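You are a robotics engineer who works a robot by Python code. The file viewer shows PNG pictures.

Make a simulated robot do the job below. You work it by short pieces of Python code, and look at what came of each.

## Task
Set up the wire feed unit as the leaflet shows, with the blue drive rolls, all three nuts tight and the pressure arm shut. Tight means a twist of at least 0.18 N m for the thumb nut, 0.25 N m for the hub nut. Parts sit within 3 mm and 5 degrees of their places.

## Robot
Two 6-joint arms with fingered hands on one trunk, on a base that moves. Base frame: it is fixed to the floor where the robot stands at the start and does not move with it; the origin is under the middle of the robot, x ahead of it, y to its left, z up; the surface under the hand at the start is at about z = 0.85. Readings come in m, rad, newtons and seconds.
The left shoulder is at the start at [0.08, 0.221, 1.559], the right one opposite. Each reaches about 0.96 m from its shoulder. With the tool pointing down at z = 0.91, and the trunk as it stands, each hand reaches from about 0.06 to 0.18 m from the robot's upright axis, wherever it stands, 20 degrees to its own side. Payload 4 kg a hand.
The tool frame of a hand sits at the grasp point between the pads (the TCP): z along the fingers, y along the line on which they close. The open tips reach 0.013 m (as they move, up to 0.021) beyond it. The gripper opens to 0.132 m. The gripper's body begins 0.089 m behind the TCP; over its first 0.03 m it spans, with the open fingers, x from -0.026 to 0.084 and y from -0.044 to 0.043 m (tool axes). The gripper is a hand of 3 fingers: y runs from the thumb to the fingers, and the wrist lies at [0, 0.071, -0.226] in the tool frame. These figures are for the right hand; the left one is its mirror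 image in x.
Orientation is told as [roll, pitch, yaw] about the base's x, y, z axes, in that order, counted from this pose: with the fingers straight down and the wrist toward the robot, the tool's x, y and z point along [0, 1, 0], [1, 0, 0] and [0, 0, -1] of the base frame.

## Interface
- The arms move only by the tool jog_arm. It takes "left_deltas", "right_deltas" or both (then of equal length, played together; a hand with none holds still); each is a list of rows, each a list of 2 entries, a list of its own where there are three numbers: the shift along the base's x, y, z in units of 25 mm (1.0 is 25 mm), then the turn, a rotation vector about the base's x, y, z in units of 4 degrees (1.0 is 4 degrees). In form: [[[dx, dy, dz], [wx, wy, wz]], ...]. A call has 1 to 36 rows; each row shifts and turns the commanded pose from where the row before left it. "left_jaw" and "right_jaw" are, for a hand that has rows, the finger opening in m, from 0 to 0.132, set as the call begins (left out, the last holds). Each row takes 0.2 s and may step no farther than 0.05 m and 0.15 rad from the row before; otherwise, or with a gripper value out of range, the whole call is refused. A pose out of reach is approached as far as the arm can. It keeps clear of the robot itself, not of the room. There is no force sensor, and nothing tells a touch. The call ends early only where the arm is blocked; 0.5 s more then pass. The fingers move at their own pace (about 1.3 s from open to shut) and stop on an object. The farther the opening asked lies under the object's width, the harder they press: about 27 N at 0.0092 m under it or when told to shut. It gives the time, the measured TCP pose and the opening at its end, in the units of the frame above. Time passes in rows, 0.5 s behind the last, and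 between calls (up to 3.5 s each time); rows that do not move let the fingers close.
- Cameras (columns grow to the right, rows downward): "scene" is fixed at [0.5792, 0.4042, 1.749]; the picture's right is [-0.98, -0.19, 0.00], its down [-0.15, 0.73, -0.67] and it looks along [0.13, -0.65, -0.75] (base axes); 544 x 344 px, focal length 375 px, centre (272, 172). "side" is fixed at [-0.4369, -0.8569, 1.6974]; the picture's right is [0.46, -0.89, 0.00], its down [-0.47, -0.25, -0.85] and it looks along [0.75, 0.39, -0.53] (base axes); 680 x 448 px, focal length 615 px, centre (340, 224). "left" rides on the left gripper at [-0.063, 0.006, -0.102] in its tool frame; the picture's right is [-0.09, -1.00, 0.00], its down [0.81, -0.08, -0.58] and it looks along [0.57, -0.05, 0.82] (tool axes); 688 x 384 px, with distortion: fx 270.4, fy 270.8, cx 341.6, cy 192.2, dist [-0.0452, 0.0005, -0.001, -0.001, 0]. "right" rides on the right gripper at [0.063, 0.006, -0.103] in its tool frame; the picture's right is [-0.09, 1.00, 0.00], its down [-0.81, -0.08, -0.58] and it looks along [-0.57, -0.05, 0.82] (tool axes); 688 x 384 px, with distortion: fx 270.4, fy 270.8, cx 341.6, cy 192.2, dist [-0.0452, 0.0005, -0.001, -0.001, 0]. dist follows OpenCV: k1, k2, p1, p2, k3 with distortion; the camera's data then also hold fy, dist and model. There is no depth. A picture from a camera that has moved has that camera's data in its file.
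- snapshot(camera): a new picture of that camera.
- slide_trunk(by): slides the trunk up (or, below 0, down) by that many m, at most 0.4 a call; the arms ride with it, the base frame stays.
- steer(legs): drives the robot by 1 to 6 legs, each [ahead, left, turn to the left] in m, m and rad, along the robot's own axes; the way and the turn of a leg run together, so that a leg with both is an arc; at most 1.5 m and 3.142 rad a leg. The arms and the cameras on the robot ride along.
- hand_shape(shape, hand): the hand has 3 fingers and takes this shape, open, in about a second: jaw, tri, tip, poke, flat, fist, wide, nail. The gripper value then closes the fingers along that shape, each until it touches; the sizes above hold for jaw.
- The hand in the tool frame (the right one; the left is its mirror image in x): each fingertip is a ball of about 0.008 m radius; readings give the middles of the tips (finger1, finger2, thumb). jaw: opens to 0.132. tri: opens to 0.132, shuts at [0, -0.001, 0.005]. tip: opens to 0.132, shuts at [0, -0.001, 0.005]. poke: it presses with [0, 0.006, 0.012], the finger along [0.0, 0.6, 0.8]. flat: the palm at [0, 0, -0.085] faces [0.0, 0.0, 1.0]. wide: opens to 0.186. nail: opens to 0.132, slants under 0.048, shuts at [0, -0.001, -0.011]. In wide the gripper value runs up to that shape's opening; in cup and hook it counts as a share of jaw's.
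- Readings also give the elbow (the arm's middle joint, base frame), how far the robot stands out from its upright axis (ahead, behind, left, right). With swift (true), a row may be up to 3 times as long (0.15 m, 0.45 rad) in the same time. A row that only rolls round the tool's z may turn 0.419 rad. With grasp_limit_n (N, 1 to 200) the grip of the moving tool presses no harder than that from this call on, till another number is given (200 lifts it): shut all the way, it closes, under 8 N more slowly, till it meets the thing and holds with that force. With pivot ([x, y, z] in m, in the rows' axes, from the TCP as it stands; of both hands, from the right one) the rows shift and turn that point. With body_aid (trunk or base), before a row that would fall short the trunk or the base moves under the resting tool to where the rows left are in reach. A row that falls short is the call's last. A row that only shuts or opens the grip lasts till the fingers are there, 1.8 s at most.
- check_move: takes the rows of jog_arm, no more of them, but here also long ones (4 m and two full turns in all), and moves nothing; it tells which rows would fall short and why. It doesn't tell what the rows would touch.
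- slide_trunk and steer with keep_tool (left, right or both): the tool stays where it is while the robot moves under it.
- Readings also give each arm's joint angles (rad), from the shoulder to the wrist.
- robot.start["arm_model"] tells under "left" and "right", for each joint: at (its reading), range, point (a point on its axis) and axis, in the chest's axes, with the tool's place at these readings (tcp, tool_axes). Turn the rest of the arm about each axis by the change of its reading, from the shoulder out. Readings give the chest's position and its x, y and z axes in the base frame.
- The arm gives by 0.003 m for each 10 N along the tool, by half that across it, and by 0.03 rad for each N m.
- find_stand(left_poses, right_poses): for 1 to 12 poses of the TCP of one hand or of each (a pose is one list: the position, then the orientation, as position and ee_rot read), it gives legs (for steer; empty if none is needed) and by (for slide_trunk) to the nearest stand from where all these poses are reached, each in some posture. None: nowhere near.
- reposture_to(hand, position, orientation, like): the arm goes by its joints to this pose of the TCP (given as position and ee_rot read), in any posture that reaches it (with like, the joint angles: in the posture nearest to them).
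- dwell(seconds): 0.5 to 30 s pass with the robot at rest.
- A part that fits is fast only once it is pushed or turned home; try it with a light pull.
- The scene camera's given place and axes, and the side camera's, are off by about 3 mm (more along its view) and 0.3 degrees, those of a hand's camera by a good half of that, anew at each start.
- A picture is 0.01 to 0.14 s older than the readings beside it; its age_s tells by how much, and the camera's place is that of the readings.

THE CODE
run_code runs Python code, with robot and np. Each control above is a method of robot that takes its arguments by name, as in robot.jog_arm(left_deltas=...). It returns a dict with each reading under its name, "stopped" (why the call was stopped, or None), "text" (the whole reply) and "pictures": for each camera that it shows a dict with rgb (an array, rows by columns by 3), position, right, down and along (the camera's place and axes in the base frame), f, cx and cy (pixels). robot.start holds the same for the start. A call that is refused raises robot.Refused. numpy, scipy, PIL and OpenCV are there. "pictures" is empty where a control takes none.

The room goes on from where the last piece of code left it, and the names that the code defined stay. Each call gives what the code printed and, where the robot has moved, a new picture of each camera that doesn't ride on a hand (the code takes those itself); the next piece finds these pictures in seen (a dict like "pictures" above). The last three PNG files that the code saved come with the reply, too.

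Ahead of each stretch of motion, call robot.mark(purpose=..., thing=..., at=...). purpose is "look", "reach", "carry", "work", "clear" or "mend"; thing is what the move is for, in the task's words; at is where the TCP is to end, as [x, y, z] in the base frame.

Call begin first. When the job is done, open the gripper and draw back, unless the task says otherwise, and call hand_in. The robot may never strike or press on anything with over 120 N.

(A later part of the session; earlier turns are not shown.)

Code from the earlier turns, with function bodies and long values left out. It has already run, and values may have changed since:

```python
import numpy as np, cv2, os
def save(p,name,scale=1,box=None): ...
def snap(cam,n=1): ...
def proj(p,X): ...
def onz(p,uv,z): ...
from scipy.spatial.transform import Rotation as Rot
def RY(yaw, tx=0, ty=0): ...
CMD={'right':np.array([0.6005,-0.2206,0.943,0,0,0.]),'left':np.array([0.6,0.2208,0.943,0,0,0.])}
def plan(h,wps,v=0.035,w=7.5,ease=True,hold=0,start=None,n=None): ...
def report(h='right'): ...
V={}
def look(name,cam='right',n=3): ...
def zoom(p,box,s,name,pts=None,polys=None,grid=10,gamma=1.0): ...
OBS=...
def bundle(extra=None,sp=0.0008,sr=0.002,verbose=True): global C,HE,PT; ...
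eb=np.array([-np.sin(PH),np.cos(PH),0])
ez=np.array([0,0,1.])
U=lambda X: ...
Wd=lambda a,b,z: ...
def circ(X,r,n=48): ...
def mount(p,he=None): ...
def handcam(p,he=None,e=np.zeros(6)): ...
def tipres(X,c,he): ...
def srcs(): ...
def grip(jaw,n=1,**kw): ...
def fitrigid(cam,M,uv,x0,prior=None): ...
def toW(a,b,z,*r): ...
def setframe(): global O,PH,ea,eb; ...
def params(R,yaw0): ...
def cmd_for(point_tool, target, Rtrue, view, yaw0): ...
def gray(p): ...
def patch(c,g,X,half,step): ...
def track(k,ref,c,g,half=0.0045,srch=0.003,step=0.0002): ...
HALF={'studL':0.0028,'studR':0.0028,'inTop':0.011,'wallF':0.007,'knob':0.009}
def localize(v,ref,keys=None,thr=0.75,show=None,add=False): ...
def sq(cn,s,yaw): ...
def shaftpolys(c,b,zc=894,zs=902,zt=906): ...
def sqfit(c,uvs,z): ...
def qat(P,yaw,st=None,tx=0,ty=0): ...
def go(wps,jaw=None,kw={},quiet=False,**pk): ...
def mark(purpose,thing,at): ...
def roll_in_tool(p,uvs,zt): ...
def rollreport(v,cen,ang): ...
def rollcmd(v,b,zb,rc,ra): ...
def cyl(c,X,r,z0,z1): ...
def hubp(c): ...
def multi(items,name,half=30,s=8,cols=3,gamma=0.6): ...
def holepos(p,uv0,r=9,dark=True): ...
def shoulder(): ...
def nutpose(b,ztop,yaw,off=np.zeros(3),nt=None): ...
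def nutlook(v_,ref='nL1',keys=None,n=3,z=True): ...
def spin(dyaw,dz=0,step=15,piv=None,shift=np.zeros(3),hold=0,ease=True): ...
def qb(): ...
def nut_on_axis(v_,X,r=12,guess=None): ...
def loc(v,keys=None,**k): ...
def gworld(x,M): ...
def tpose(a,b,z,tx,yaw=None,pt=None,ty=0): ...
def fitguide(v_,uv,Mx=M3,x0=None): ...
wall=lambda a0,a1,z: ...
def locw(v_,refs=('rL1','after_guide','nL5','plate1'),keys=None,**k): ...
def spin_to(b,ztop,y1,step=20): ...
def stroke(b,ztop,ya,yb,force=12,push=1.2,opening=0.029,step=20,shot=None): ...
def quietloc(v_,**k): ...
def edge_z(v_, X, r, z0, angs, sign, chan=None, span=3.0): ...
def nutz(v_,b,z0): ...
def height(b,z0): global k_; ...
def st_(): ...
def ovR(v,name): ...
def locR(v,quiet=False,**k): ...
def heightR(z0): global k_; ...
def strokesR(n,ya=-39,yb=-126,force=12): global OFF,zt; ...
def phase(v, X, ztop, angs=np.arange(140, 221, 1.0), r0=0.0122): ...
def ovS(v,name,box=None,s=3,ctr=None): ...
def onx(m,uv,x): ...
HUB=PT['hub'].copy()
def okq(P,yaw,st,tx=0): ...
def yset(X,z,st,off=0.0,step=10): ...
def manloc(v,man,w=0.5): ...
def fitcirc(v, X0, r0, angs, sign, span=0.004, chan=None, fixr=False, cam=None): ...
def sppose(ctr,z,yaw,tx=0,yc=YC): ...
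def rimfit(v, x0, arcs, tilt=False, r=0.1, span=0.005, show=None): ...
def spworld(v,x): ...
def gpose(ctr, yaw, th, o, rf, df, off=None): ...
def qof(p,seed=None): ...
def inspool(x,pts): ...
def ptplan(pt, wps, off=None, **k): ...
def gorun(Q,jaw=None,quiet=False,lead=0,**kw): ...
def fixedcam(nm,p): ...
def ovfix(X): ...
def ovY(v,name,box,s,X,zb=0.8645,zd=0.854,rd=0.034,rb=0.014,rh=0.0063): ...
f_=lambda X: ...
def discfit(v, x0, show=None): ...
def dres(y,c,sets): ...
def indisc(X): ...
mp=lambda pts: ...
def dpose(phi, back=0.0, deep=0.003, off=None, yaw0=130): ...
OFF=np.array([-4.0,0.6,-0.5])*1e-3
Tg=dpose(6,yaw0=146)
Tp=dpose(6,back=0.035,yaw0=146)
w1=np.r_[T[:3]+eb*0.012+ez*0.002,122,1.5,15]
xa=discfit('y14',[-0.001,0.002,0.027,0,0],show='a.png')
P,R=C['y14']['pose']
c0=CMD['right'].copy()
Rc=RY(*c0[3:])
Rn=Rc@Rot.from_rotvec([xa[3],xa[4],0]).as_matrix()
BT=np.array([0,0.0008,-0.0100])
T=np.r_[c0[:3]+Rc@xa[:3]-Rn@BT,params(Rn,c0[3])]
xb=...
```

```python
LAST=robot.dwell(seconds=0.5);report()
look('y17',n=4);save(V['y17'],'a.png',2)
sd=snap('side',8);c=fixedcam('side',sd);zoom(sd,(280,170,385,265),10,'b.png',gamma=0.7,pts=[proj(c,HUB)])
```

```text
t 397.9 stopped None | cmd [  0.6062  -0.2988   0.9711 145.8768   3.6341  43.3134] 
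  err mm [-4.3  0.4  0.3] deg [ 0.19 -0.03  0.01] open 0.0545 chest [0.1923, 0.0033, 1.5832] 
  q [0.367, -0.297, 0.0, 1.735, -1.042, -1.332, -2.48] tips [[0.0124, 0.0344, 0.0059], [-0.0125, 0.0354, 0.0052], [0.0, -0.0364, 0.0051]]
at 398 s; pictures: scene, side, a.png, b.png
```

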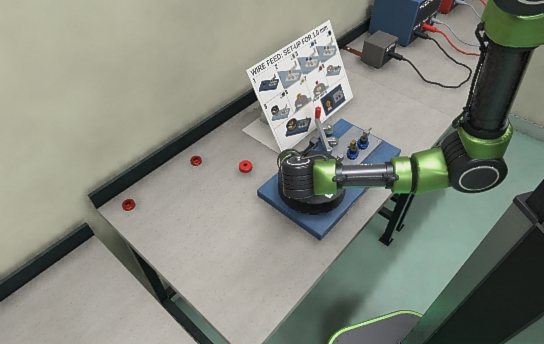

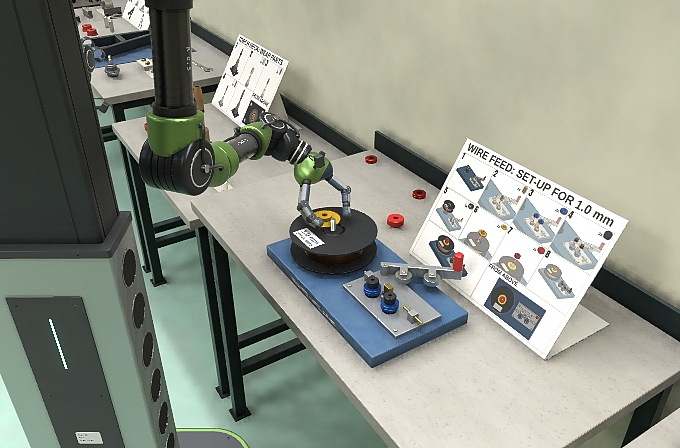

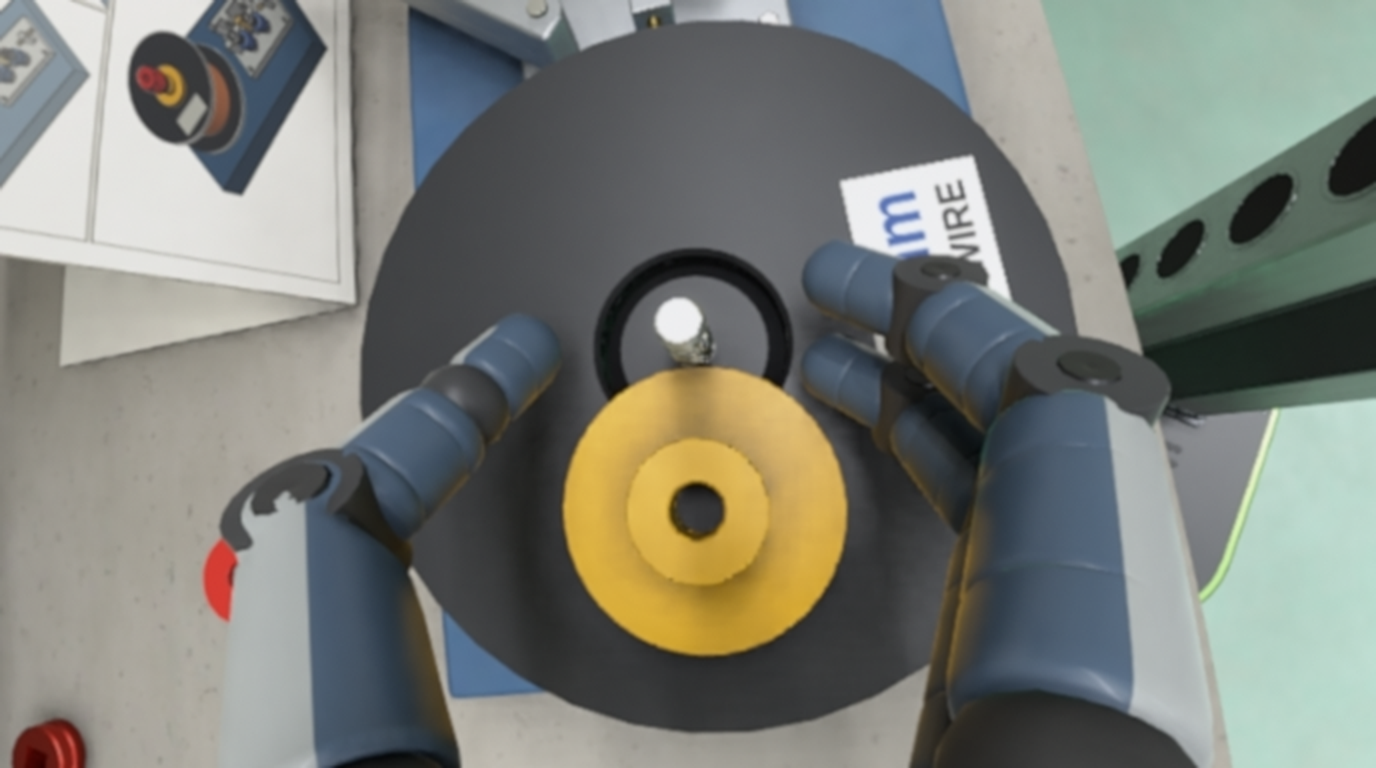

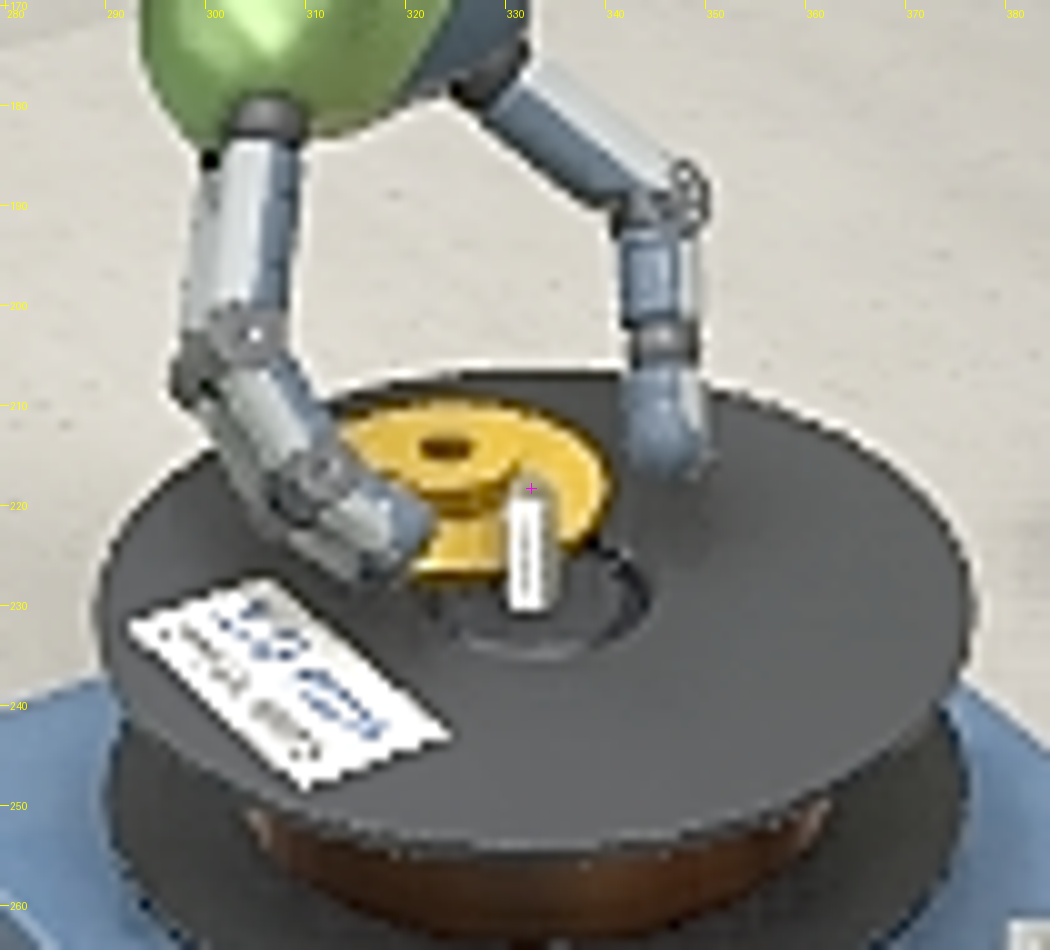

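```python
c=manloc('y17',{'lfBL':(177.8,151.3),'corner2':(225.8,347.8),'pivot':(268.3,3.5)});P,R=c['pose']
st_top=fitcirc('y17',HUB,0.0057,np.arange(0,360,10),-1,span=0.003);print('stud top',U(st_top[0]).round(2),st_top[1:])
for z in (0.940,0.942):
    print(z,'hub top',[(U(o_[0]).round(1),round(o_[1]*1e3,1)) for o_ in [fitcirc('y17',np.r_[HUB[:2],z],0.0205,np.arange(110,375,5),-1,span=0.003)]],
      'spool rim',[(U(o_[0]).round(1),round(o_[1]*1e3,1),o_[2]) for o_ in [fitcirc('y17',np.r_[HUB[:2],z],0.1,np.arange(0,360,3),1)]])
Y0=onz(c,np.array([348.8,255]),0.956)
o=fitcirc('y17',np.r_[Y0[:2],0.947],0.036,np.arange(0,360,4),-1,chan=[1,0,-1]);print('disc rim',U(o[0]).round(1),o[1:])
h=fitcirc('y17',np.r_[Y0[:2],0.956],0.0065,np.arange(0,360,10),1,span=0.003,chan=[1,0,0]);print('hole',U(h[0]).round(1),h[1:])
zoom(V['y17'],(270,110,440,340),5,'a.png',polys=[proj(c,circ(st_top[0],0.006)),proj(c,circ(np.r_[st_top[0][:2],0.941],0.006)),proj(c,circ(np.r_[st_top[0][:2],0.941],0.0205)),proj(c,circ(o[0],0.036)),proj(c,circ(h[0],0.017))],grid=20)
```

```text
y17 {'lfBL': array([ 0.2, -0.1]), 'corner2': array([-0.2,  0.3]), 'pivot': array([ 0., -0.])} corr [0.6 0.5 0.9] true-cmd [-2.9  0.8  0.3]
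stud top [ 18.57 214.97 971.04] (np.float64(0.005165199993185596), 36, np.float64(0.0455269653046762))
0.94 hub top [(array([ 18.7, 214.8, 940. ]), np.float64(20.7))] spool rim [(array([ 19.1, 213.9, 940. ]), np.float64(102.0), 115)]
0.942 hub top [(array([ 18.5, 215.2, 942. ]), np.float64(20.4))] spool rim [(array([ 18.9, 214.3, 942. ]), np.float64(100.6), 111)]
disc rim [ 21.9 257.5 947. ] (np.float64(0.0364447411682606), 90, np.float64(0.046406541900159))
hole [ 21.9 257.7 956. ] (np.float64(0.006694100785599956), 36, np.float64(0.05642028804091724))
at 398 s; pictures: a.png
```

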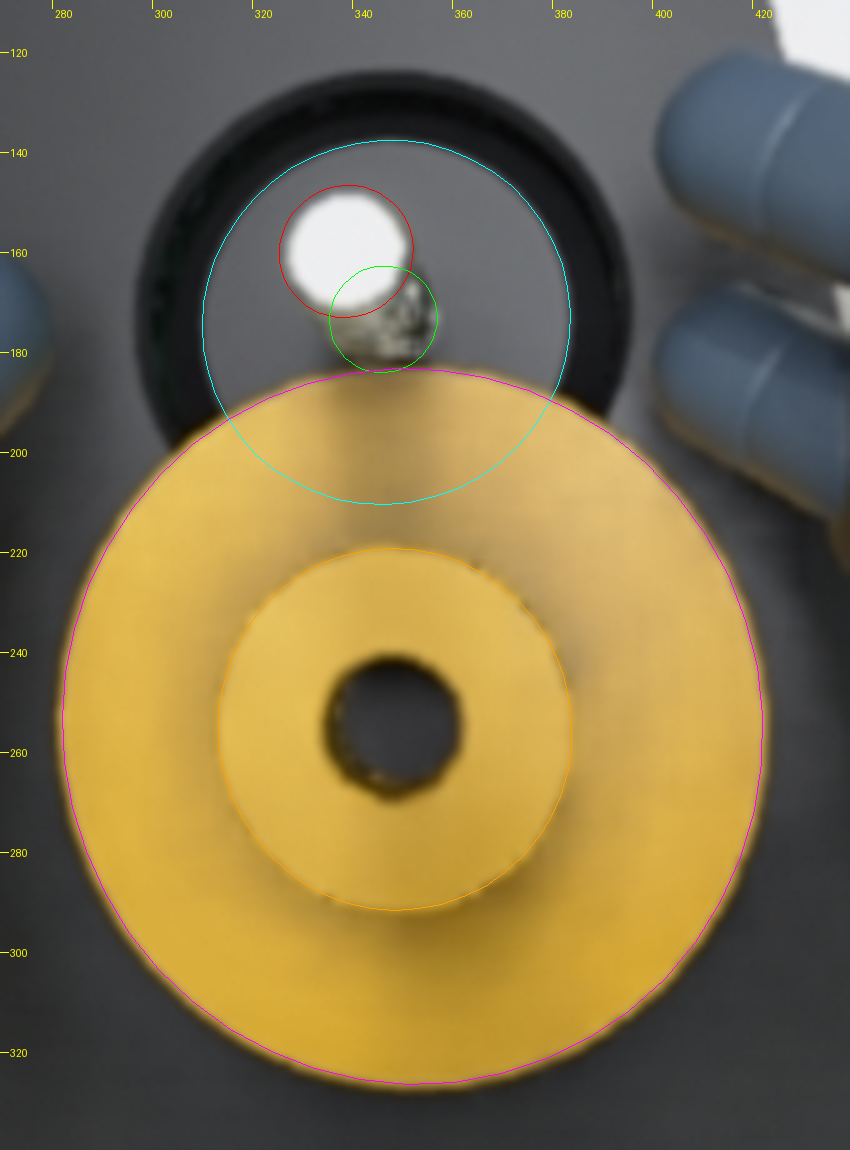

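```python
HUB=Wd(18.6,215.0,971.0);YL=Wd(21.9,257.6,957.2);OFF=np.array([-3.0,0.7,0.0])*1e-3
YT=np.array([0,0.0014,0.0])
mark('mend','yellow disc',YL+ez*0.003)
c0=CMD['right'].copy()
w1=np.r_[c0[:3]+eb*0.014+ez*0.016,143,3,38];w2=np.r_[Wd(21,250,990)-OFF,130,-0.5,14];T=np.r_[np.r_[YL[:2],0.976]-RY(122,-2)@YT-OFF,122,-2,0]
Q=plan('right',[w1,w2,T],v=0.018,w=6.5)
for q_ in Q: print([U(q_[:3]+OFF+RY(*q_[3:])@np.array(t_)).round(0).tolist() for t_ in ([0.012,0.032,0.005],[-0.012,0.032,0.005],[0,-0.033,0.004])])
gorun(Q,jaw=0.046)
look('y18',n=4);xd=discfit('y18',[0,0.0014,0.0188,0.035,0],show='a.png');save(V['y18'],'b.png',2)
```

```text
[[-14.0, 212.0, 974.0], [-12.0, 229.0, 957.0], [52.0, 217.0, 970.0]]
[[-14.0, 218.0, 980.0], [-12.0, 236.0, 965.0], [51.0, 222.0, 977.0]]
[[-15.0, 229.0, 989.0], [-11.0, 248.0, 975.0], [51.0, 231.0, 986.0]]
[[-14.0, 235.0, 990.0], [-10.0, 255.0, 977.0], [52.0, 234.0, 986.0]]
[[-14.0, 240.0, 989.0], [-9.0, 261.0, 979.0], [52.0, 236.0, 987.0]]
[[-14.0, 244.0, 989.0], [-8.0, 266.0, 981.0], [52.0, 237.0, 986.0]]
[[-13.0, 249.0, 988.0], [-6.0, 271.0, 983.0], [52.0, 238.0, 986.0]]
[[-13.0, 254.0, 984.0], [-4.0, 276.0, 981.0], [52.0, 240.0, 982.0]]
[[-12.0, 259.0, 977.0], [-1.0, 280.0, 975.0], [52.0, 241.0, 975.0]]
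[[-11.0, 261.0, 972.0], [0.0, 282.0, 972.0], [52.0, 242.0, 971.0]]
t 400.0 stopped None | cmd [  0.6277  -0.2709   0.976  122.      -2.       0.    ] 
  err mm [-1.  -0.1  0.9] deg [ 0.2  -0.21  0.03] open 0.0471 chest [0.192, 0.0033, 1.5832] 
  q [0.749, -0.391, 0.0, 2.019, -0.468, -1.15, -2.307] tips [[0.012, 0.0314, 0.0054], [-0.0123, 0.0307, 0.0046], [0.0001, -0.0321, 0.004]]
y18 boss top [ 1.1  0.9 18.9] tilt [ 2.4 -0.4] 93 0.07
at 400 s; pictures: scene, side, a.png, b.png
```

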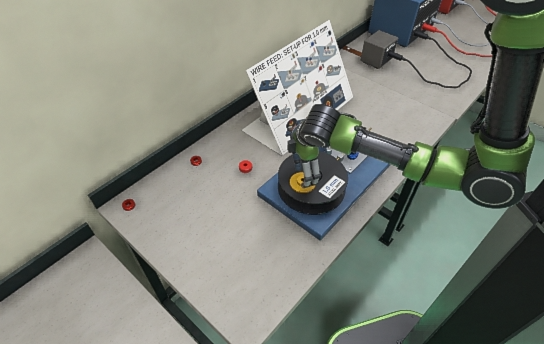

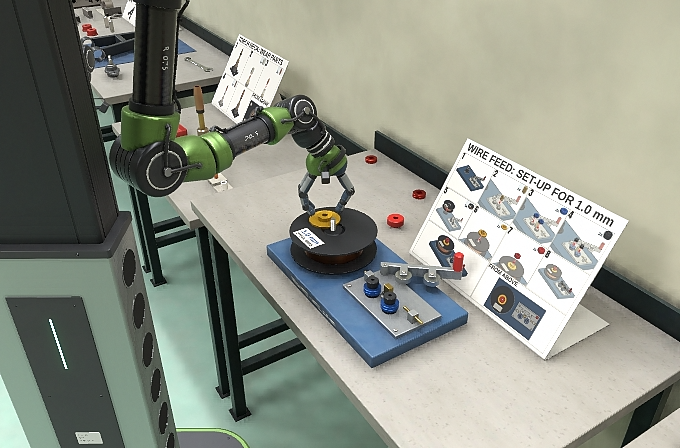

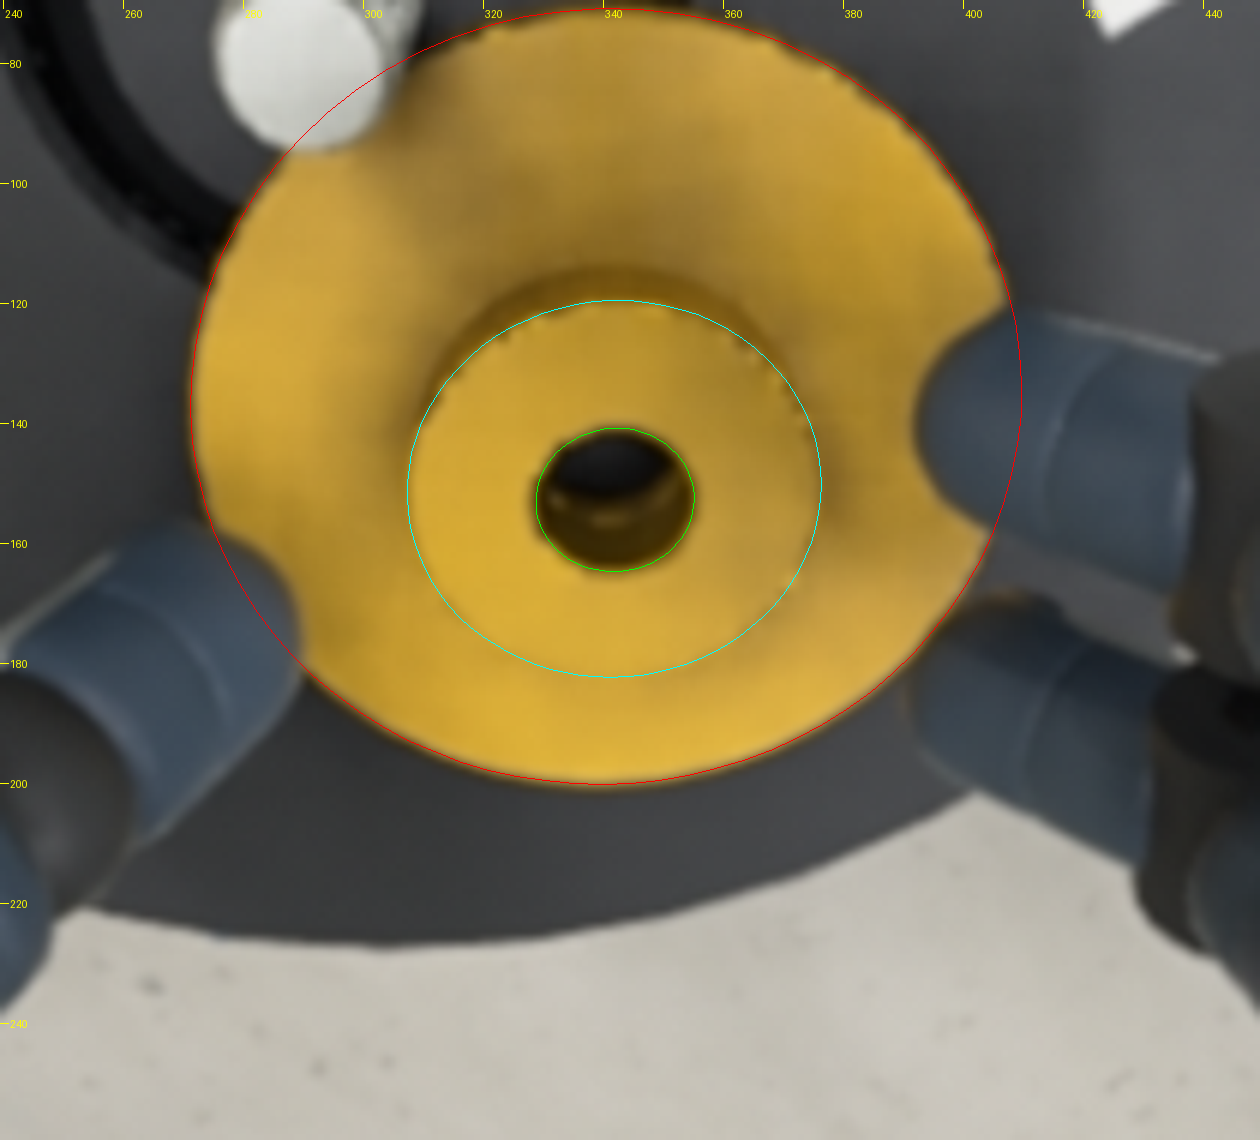

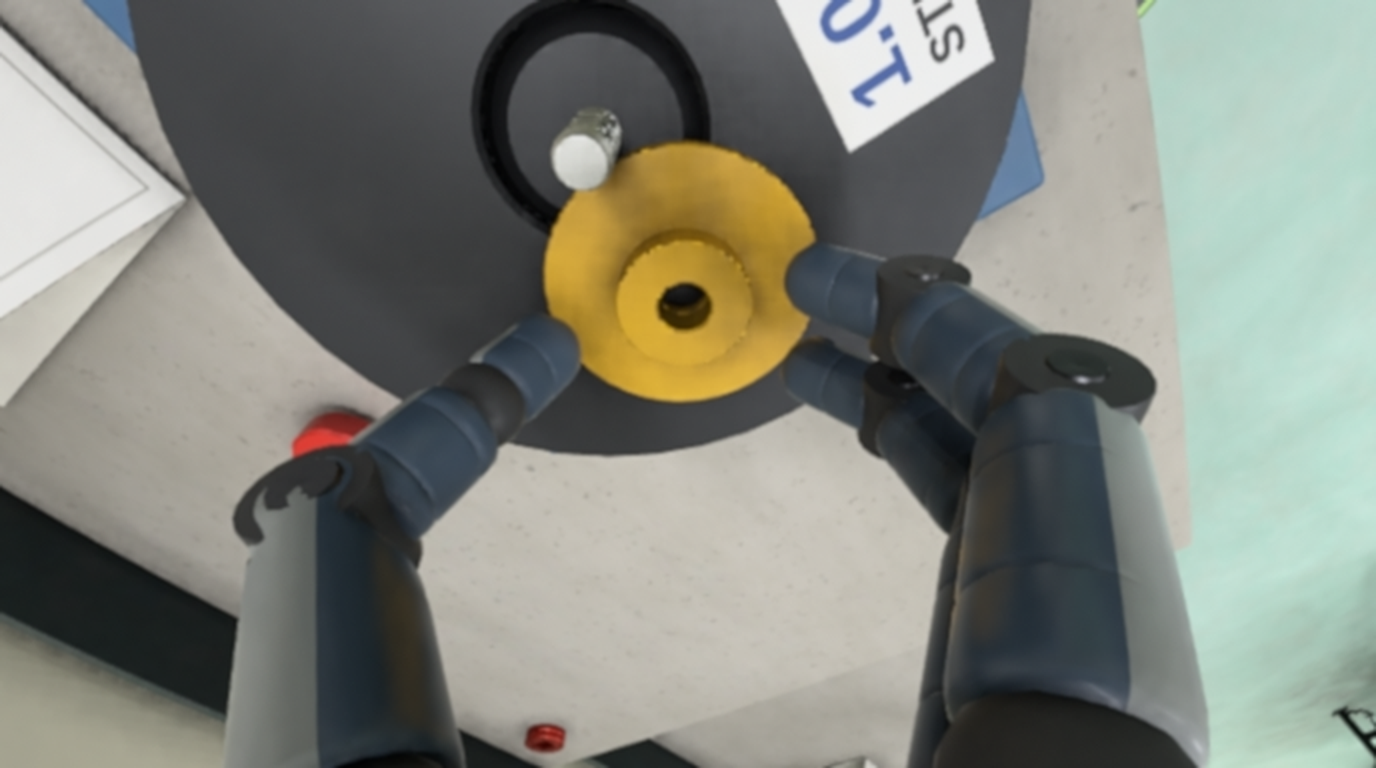

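```python
c=manloc('y18',{'lfBL':(93.5,98.3),'baFL':(521.5,90),'red1':(272.8,369.5),'hub':(290.2,80)}) if False else None
PT['hub']=HUB.copy()
C['y18']=handcam(V['y18']);s_=fitcirc('y18',HUB,0.0052,np.arange(60,330,10),-1,span=0.003);uvh=proj(C['y18'],s_[0]);print(uvh,s_[1:])
c=manloc('y18',{'lfBL':(93.3,98.3),'baFL':(521.3,90),'hub':tuple(uvh)});P,R=c['pose']
for k,uv_ in {'lab1':(424.8,75.8),'lab2':(497,29.7)}.items(): PT[k]=onz(c,np.array(uv_),0.9428);OBS[k]={'y18':uv_};print(k,U(PT[k]).round(1))
print('disc',U(P+R@xd[:3]).round(1))
c0=CMD['right'].copy();Rc=RY(*c0[3:]);T=c0.copy();T[:3]+=Rc@(xd[:3]-np.array([0,0.0010,0.0024]))
Q=plan('right',[T],v=0.005);gorun(np.vstack([Q,Q[-1:]]),jaw=0.0355,grasp_limit_n=14)
look('y19',n=4);xe=discfit('y19',[0,0.001,0.004,0.04,0],show='a.png')
```

```text
[289.4899  81.4169] (np.float64(0.005073278724488218), 27, np.float64(0.061374882611135544))
y18 {'lfBL': array([-0.3, -0.1]), 'baFL': array([ 0.1, -0.9]), 'hub': array([0.1, 0.3])} corr [-1.5 -0.1  0.9] true-cmd [-2.7  0.7  1.2]
lab1 [-30.2 251.4 942.8]
lab2 [-66.3 250.8 942.8]
disc [ 21.6 256.9 958.3]
t 401.8 stopped None | cmd [  0.6266  -0.2711   0.9595 122.      -2.       0.    ] 
  err mm [-2.9  0.5  3. ] deg [ 0.02 -0.46  0.03] open 0.0351 chest [0.1907, 0.0044, 1.5833] 
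  q [0.75, -0.394, 0.0, 1.981, -0.482, -1.107, -2.283] tips [[0.0121, 0.0256, 0.005], [-0.0118, 0.0253, 0.0047], [-0.0002, -0.0259, 0.0046]]
y19 boss top [ 0.2 -1.7  5.1] tilt [1.8 0.1] 88 0.07
at 402 s; pictures: scene, side, a.png
```

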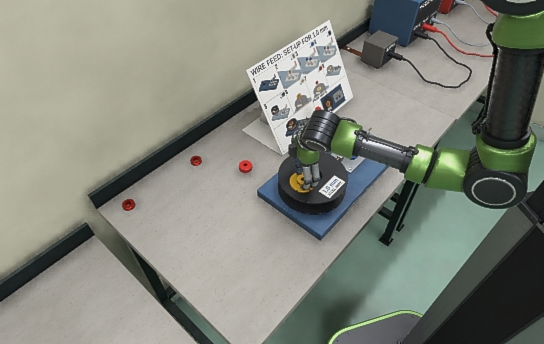

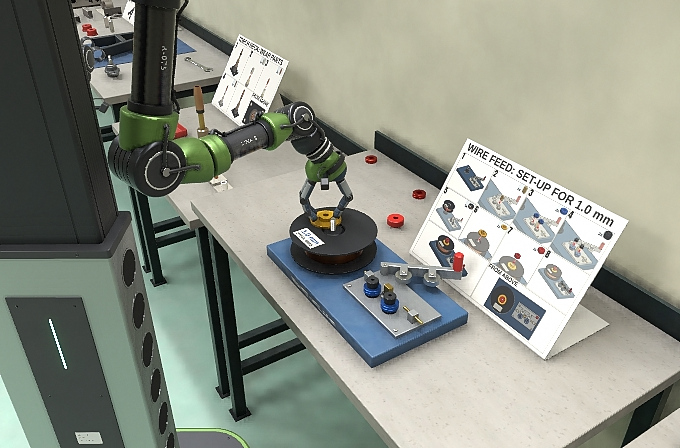

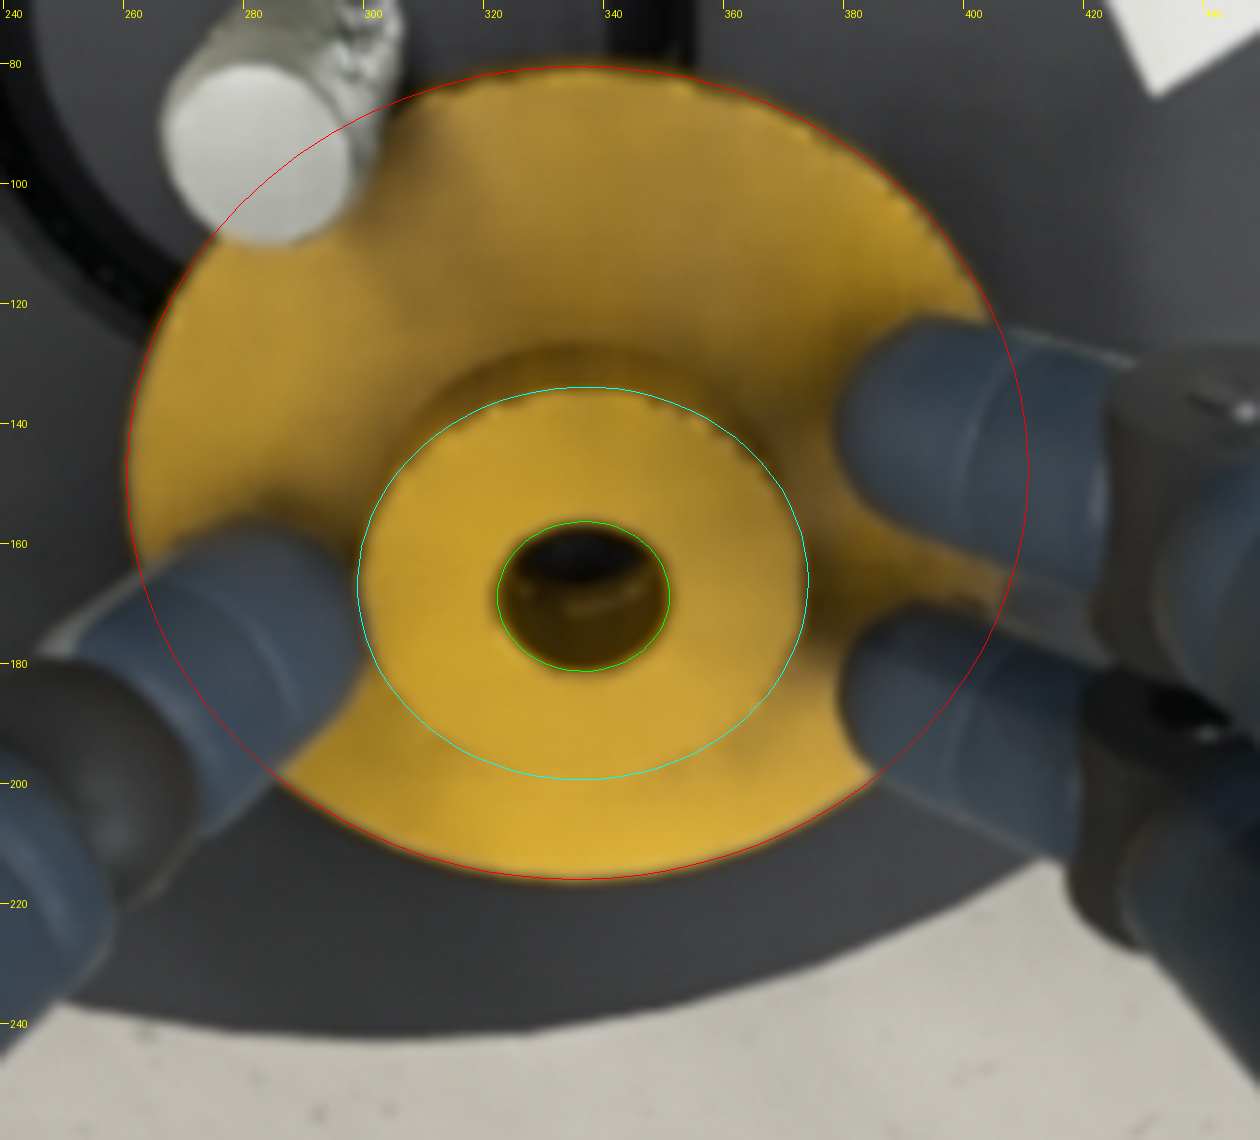

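```python
grip(0.0,grasp_limit_n=7,quiet=True);st_()
look('y20',n=4);xf=discfit('y20',xe,show='a.png')
```

```text
yaw 122.0 rot err [ 0.05 -0.51 -0.03] open 0.0254 err [-1.5 -0.9  3.5] [[0.0118, 0.0201, 0.0048], [-0.0119, 0.0209, 0.0051], [0.0001, -0.0218, 0.0039]] [0.752, -0.393, 0.0, 1.981, -0.482, -1.107, -2.285] None
y20 boss top [0.2 1.1 5.1] tilt [1.7 0.1] 86 0.06
at 403 s; pictures: scene, side, a.png
```

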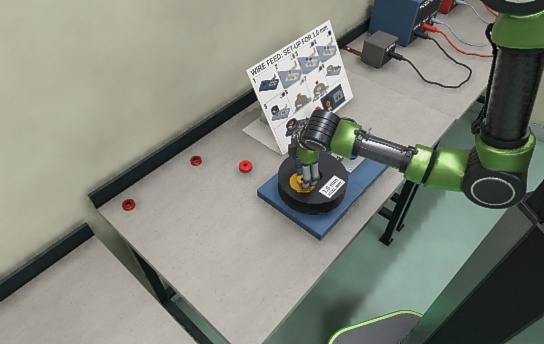

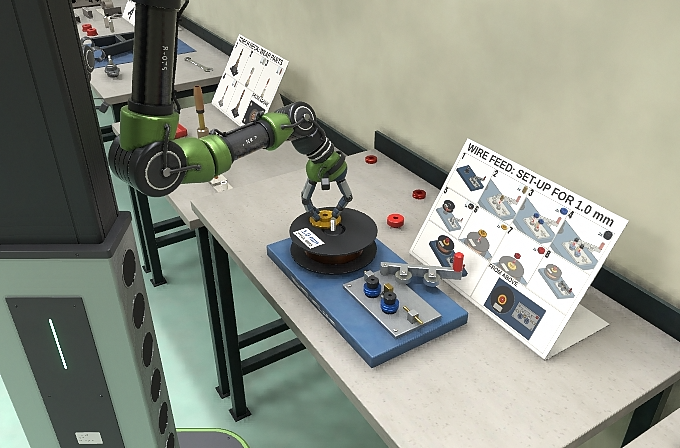

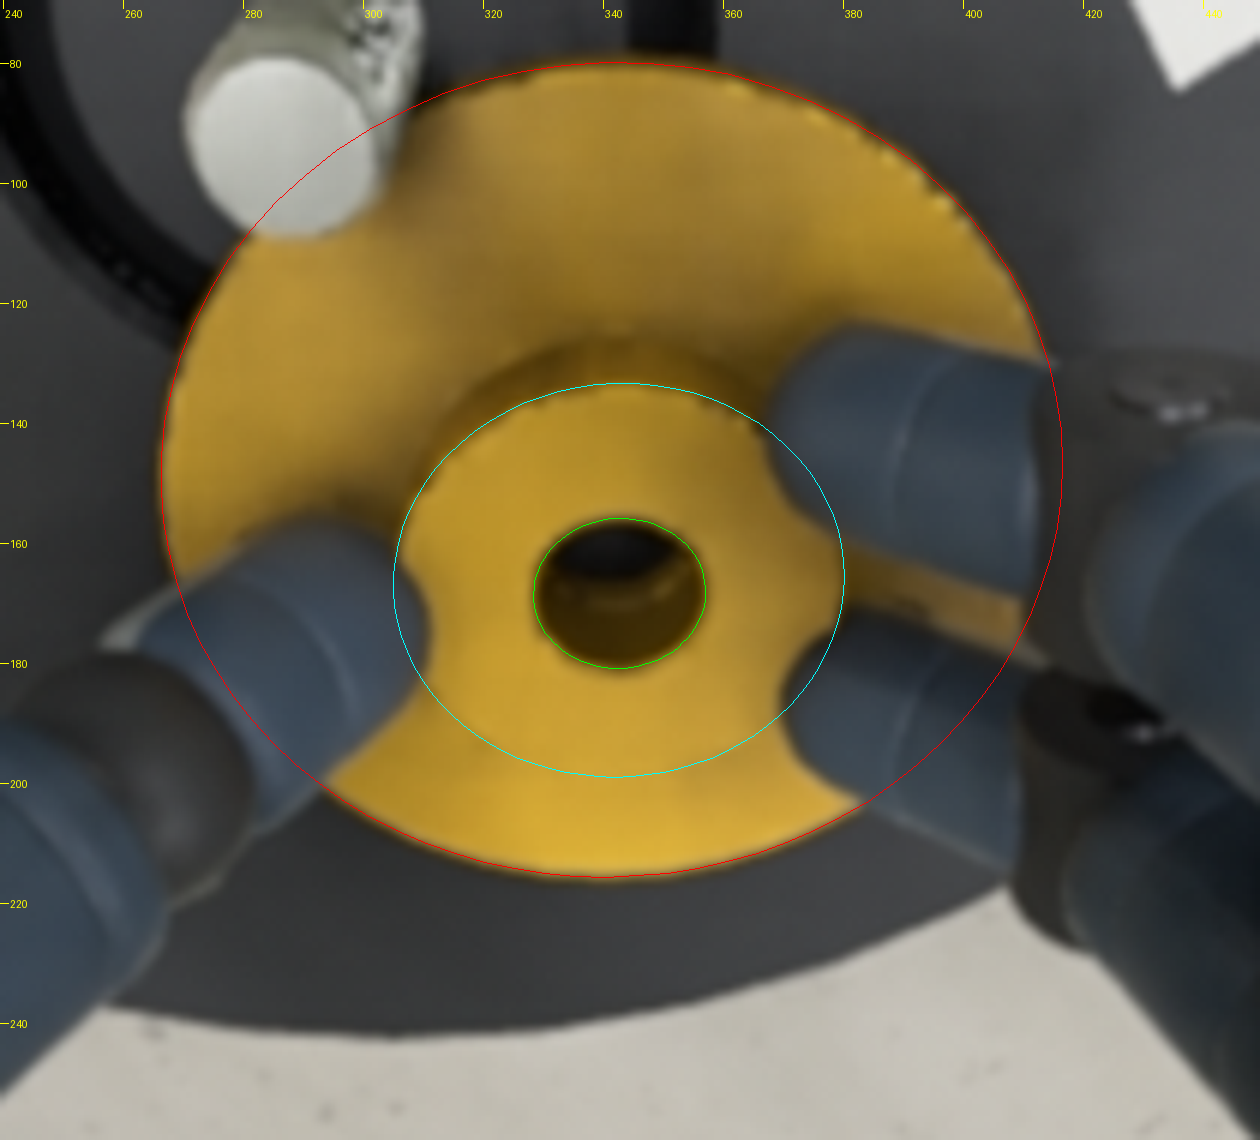

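```python
mark('carry','yellow disc',np.r_[HUB[:2],0.962])
c0=CMD['right'].copy();T=c0.copy();T[:3]+=ez*0.009+eb*0.002
go([T],v=0.005,quiet=True);st_()
look('y21',n=4);xg=discfit('y21',xf,show='a.png')
def shift(v0,v1,boxes):
    g0_=gray(V[v0]).astype(np.float32);g1_=gray(V[v1]).astype(np.float32);out={}
    for nm,(u0,v0_,u1,v1_) in boxes.items():
        w=np.eye(2,3,dtype=np.float32)
        try: cc,w=cv2.findTransformECC(g0_[v0_:v1_,u0:u1],g1_[v0_:v1_,u0:u1],w,cv2.MOTION_TRANSLATION);out[nm]=w[:,2].round(2).tolist()
        except Exception: out[nm]=None
    print(v0,v1,out)
BX=dict(hole=(322,150,362,186),thumb=(285,150,318,200),f1=(360,120,400,160),f2=(362,172,400,205))
shift('y20','y21',BX);shift('y8','y9',{'hole':(318,146,358,184),'thumb':(283,150,316,200),'f1':(358,120,398,160),'f2':(356,172,396,205)})
```

```text
yaw 122.0 rot err [ 0.33 -0.2  -0.2 ] open 0.0251 err [-1.3  0.7 -0.3] [[0.0118, 0.0201, 0.0048], [-0.0126, 0.0196, 0.0047], [0.0001, -0.0218, 0.0039]] [0.744, -0.391, 0.0, 1.997, -0.476, -1.131, -2.288] None
y21 boss top [0.3 1.  5.4] tilt [1.8 0.4] 91 0.07
y20 y21 {'hole': [-0.2199999988079071, -0.47999998927116394], 'thumb': [-0.28999999165534973, -0.4699999988079071], 'f1': [-0.30000001192092896, 0.11999999731779099], 'f2': [-0.6499999761581421, -0.27000001072883606]}
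y8 y9 {'hole': [0.18000000715255737, -0.3100000023841858], 'thumb': [0.25999999046325684, -0.5099999904632568], 'f1': [-0.1599999964237213, 0.2800000011920929], 'f2': [-0.7300000190734863, 0.25999999046325684]}
at 404 s; pictures: scene, side, a.png
```

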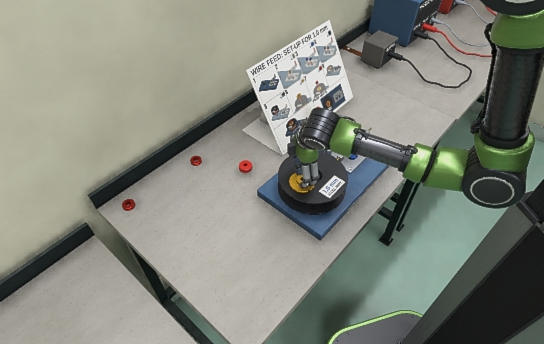

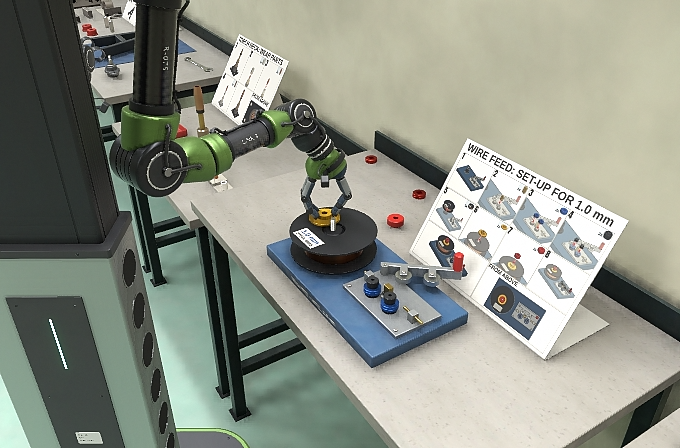

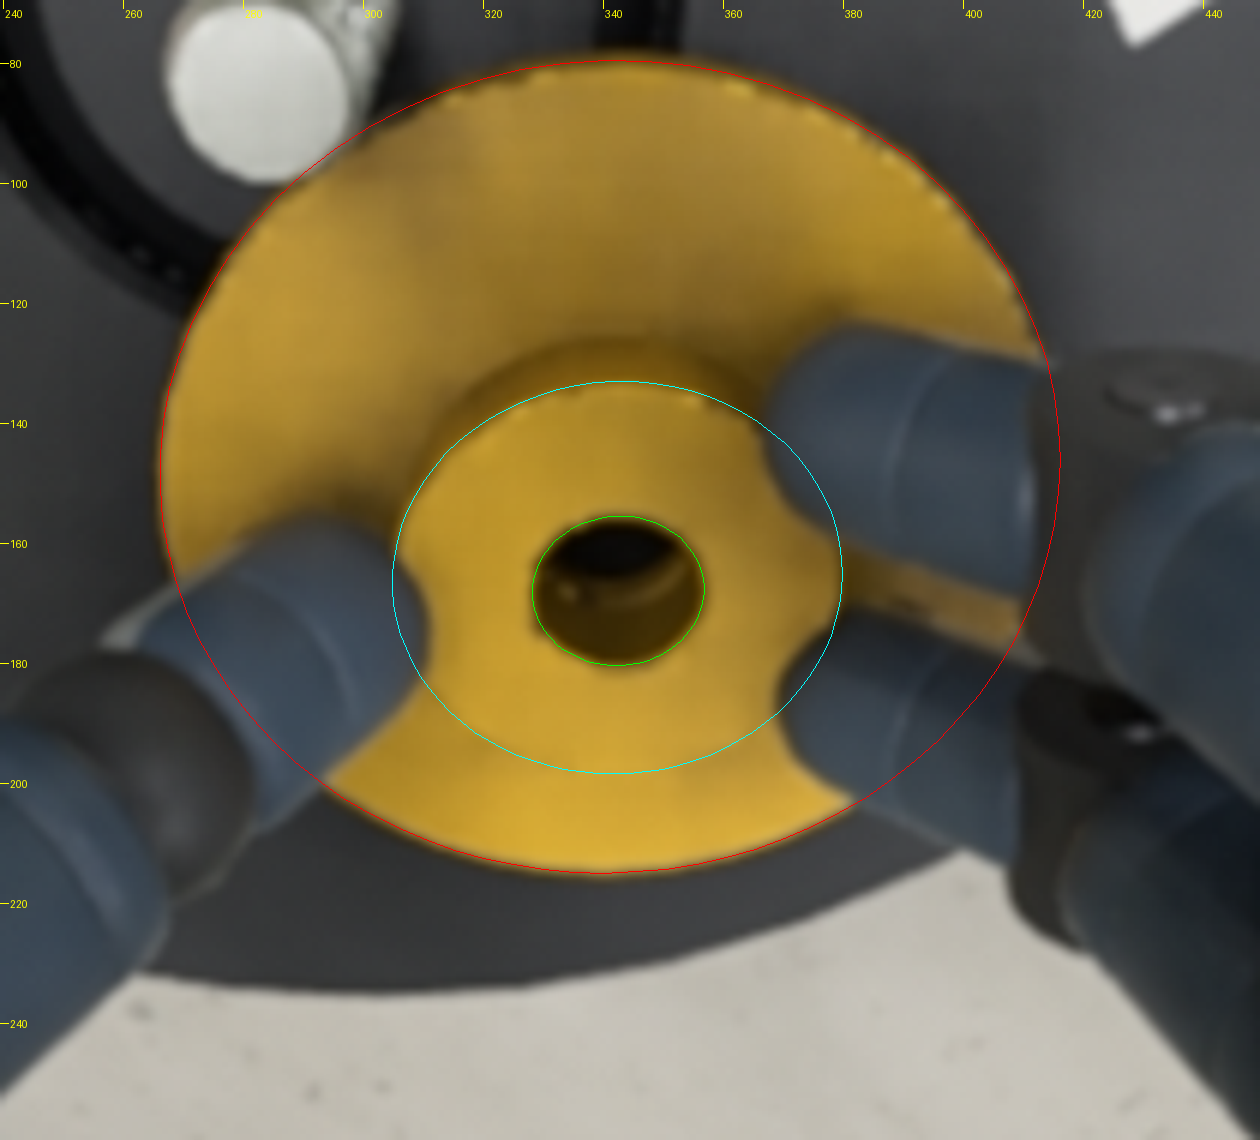

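```python
LAST=robot.dwell(seconds=1.5);st_()
look('y22',n=4);xh=discfit('y22',xg,show='a.png');shift('y21','y22',BX)
```

```text
yaw 122.0 rot err [ 0.33 -0.2  -0.2 ] open 0.0251 err [-1.2  0.7 -0.2] [[0.0118, 0.0201, 0.0048], [-0.0126, 0.0196, 0.0047], [0.0001, -0.0218, 0.0039]] [0.744, -0.389, 0.0, 1.997, -0.476, -1.131, -2.288] None
y22 boss top [0.3 1.  5.4] tilt [1.8 0.4] 91 0.07
y21 y22 {'hole': [0.029999999329447746, 0.0], 'thumb': [0.009999999776482582, -0.05999999865889549], 'f1': [0.009999999776482582, -0.05000000074505806], 'f2': [-0.0, 0.009999999776482582]}
at 405 s; pictures: scene, side, a.png
```

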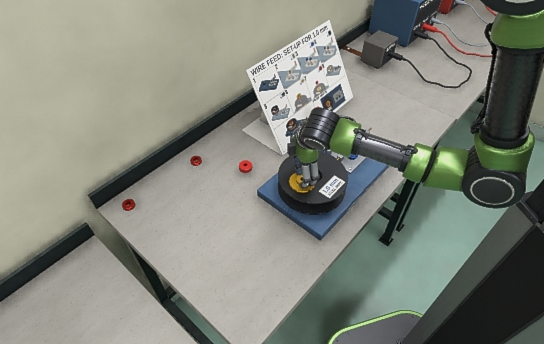

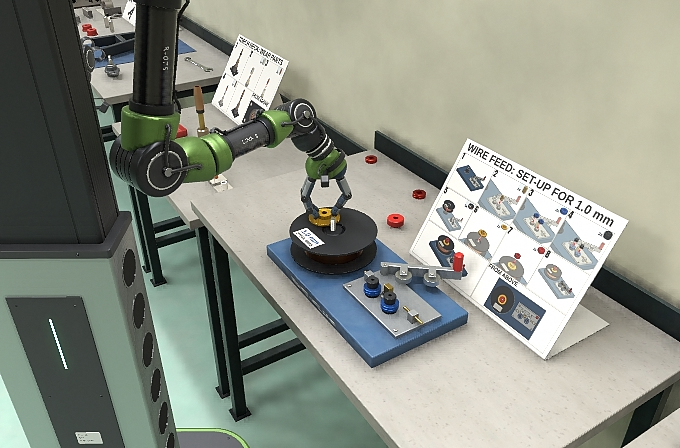

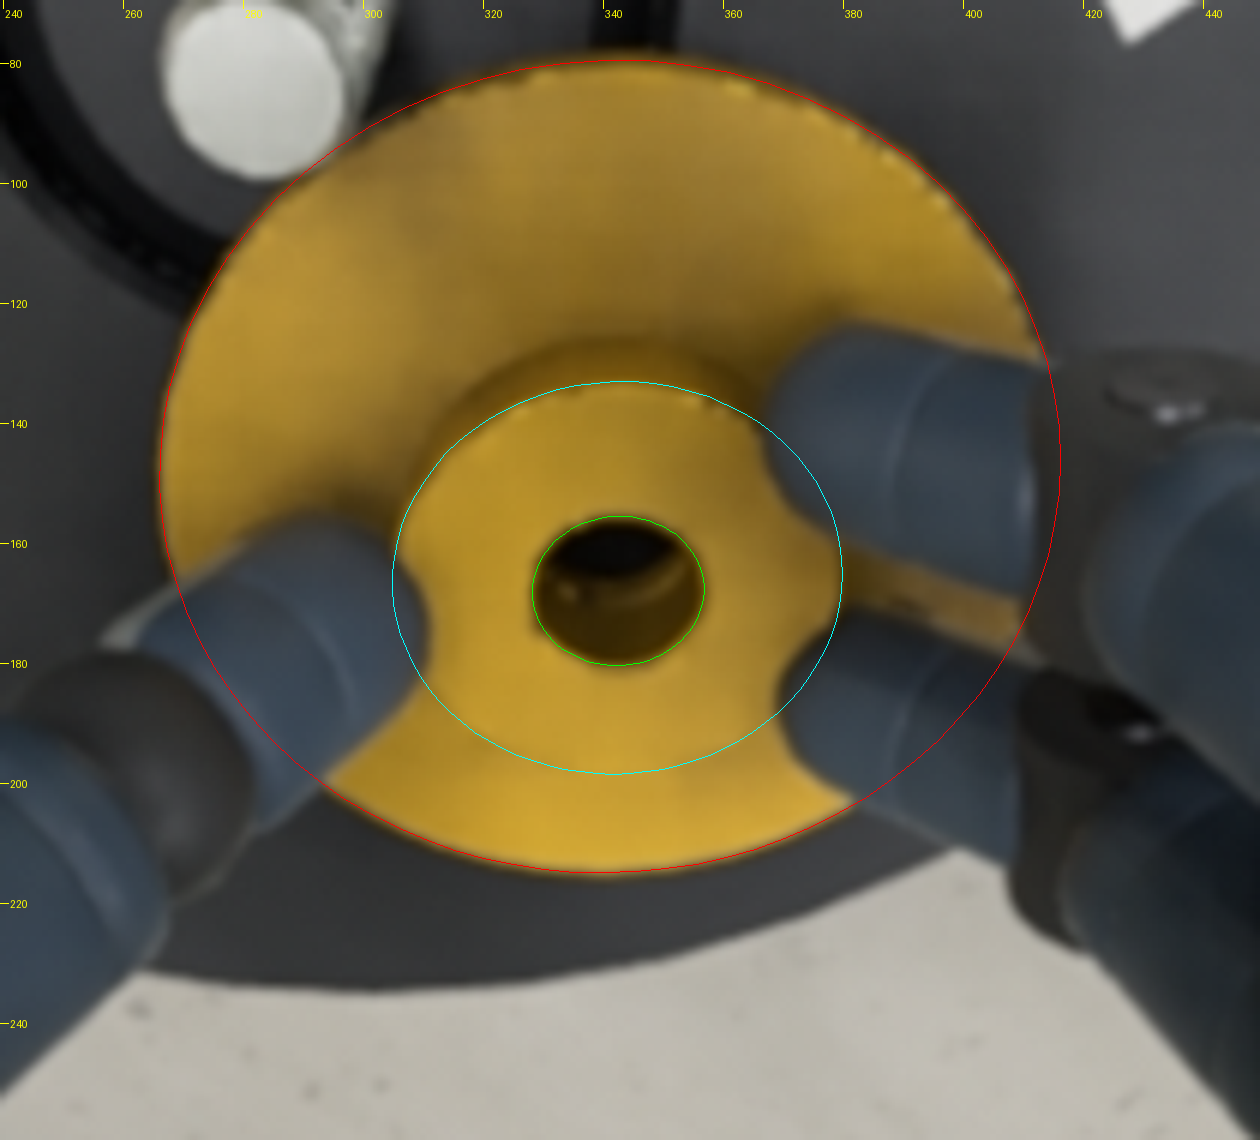

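```python
for k,uv_ in {'lfBL':(93.3,98.3),'baFL':(521.3,90)}.items():
    kk='h_'+k;PT[kk]=onz(C['y18'],np.array(uv_),PT[k][2]);OBS[kk]={'y18':uv_}
PT['h_stud']=onz(C['y18'],uvh,0.971);OBS['h_stud']={'y18':tuple(uvh)};HALF['h_stud']=0.0065
localize('y22','y18',['lab1','lab2','h_lfBL','h_baFL','h_stud'],thr=0.7);P,R=C['y22']['pose']
XY=xh[:3].copy();print('disc',U(P+R@XY).round(1))
OFF=P+R@XY-(CMD['right'][:3]+RY(*CMD['right'][3:])@XY);print(OFF*1e3)
n_=R@Rot.from_rotvec([xh[3],xh[4],0]).as_matrix()[:,2];print('disc normal',n_.round(3))
Rl=Rot.from_rotvec(np.cross(n_,-ez)).as_matrix()@RY(*CMD['right'][3:]);pr=params(Rl,122);print(pr)
Q=ptplan(XY,[np.r_[Wd(21.5,260,986),pr],np.r_[Wd(20.5,245,991.5),pr],np.r_[Wd(18.6,215,990),pr]],v=0.011)
gorun(np.vstack([Q,Q[-1:]]))
look('y23',n=4);xi=discfit('y23',xh);save(V['y23'],'a.png',2)
localize('y23','y18',['lab1','lab2','h_lfBL','h_baFL'],thr=0.7);P,R=C['y23']['pose'];print('disc',U(P+R@xi[:3]).round(2),'hub',U(HUB))
```

```text
y22 {'lab1': (1.0, 0.1), 'lab2': (1.0, 0.4), 'h_lfBL': (0.78, 0.3), 'h_baFL': (1.0, 0.4), 'h_stud': (0.96, 0.5)}
  true-cmd mm [-2.   0.8 -0.1] deg [ 0.45 -0.42 -0.19] corr [-1.2  0.1  0.6]
disc [ 21.9 259.1 963.1]
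[-1.9752  0.8654 -0.0893]
disc normal [-0.     0.007 -1.   ]
[121.9942  -1.6674   0.1812]
t 407.4 stopped None | cmd [  0.6024  -0.3057   0.9954 121.9942  -1.6674   0.1812] 
  err mm [-2.   0.4 -0.2] deg [ 0.17 -0.18 -0.13] open 0.0252 chest [0.192, 0.0042, 1.5834] 
  q [0.923, -0.428, 0.0, 2.1, -0.379, -1.114, -2.499] tips [[0.0118, 0.0201, 0.0048], [-0.0126, 0.0196, 0.0047], [0.0001, -0.0218, 0.0039]]
y23 boss top [0.6 1.  4.8] tilt [1.6 0.7] 90 0.08
y23 {'lab1': (0.88, 4.4), 'lab2': (1.0, 0.5), 'h_lfBL': (0.73, 0.0), 'h_baFL': (0.99, 0.5)}
  true-cmd mm [-2.   1.4  0.8] deg [ 0.23 -0.22 -0.16] corr [0.6 0.4 0.9]
disc [ 18.17 215.18 991.37] hub [ 18.6 215.  971. ]
at 407 s; pictures: scene, side, a.png
```

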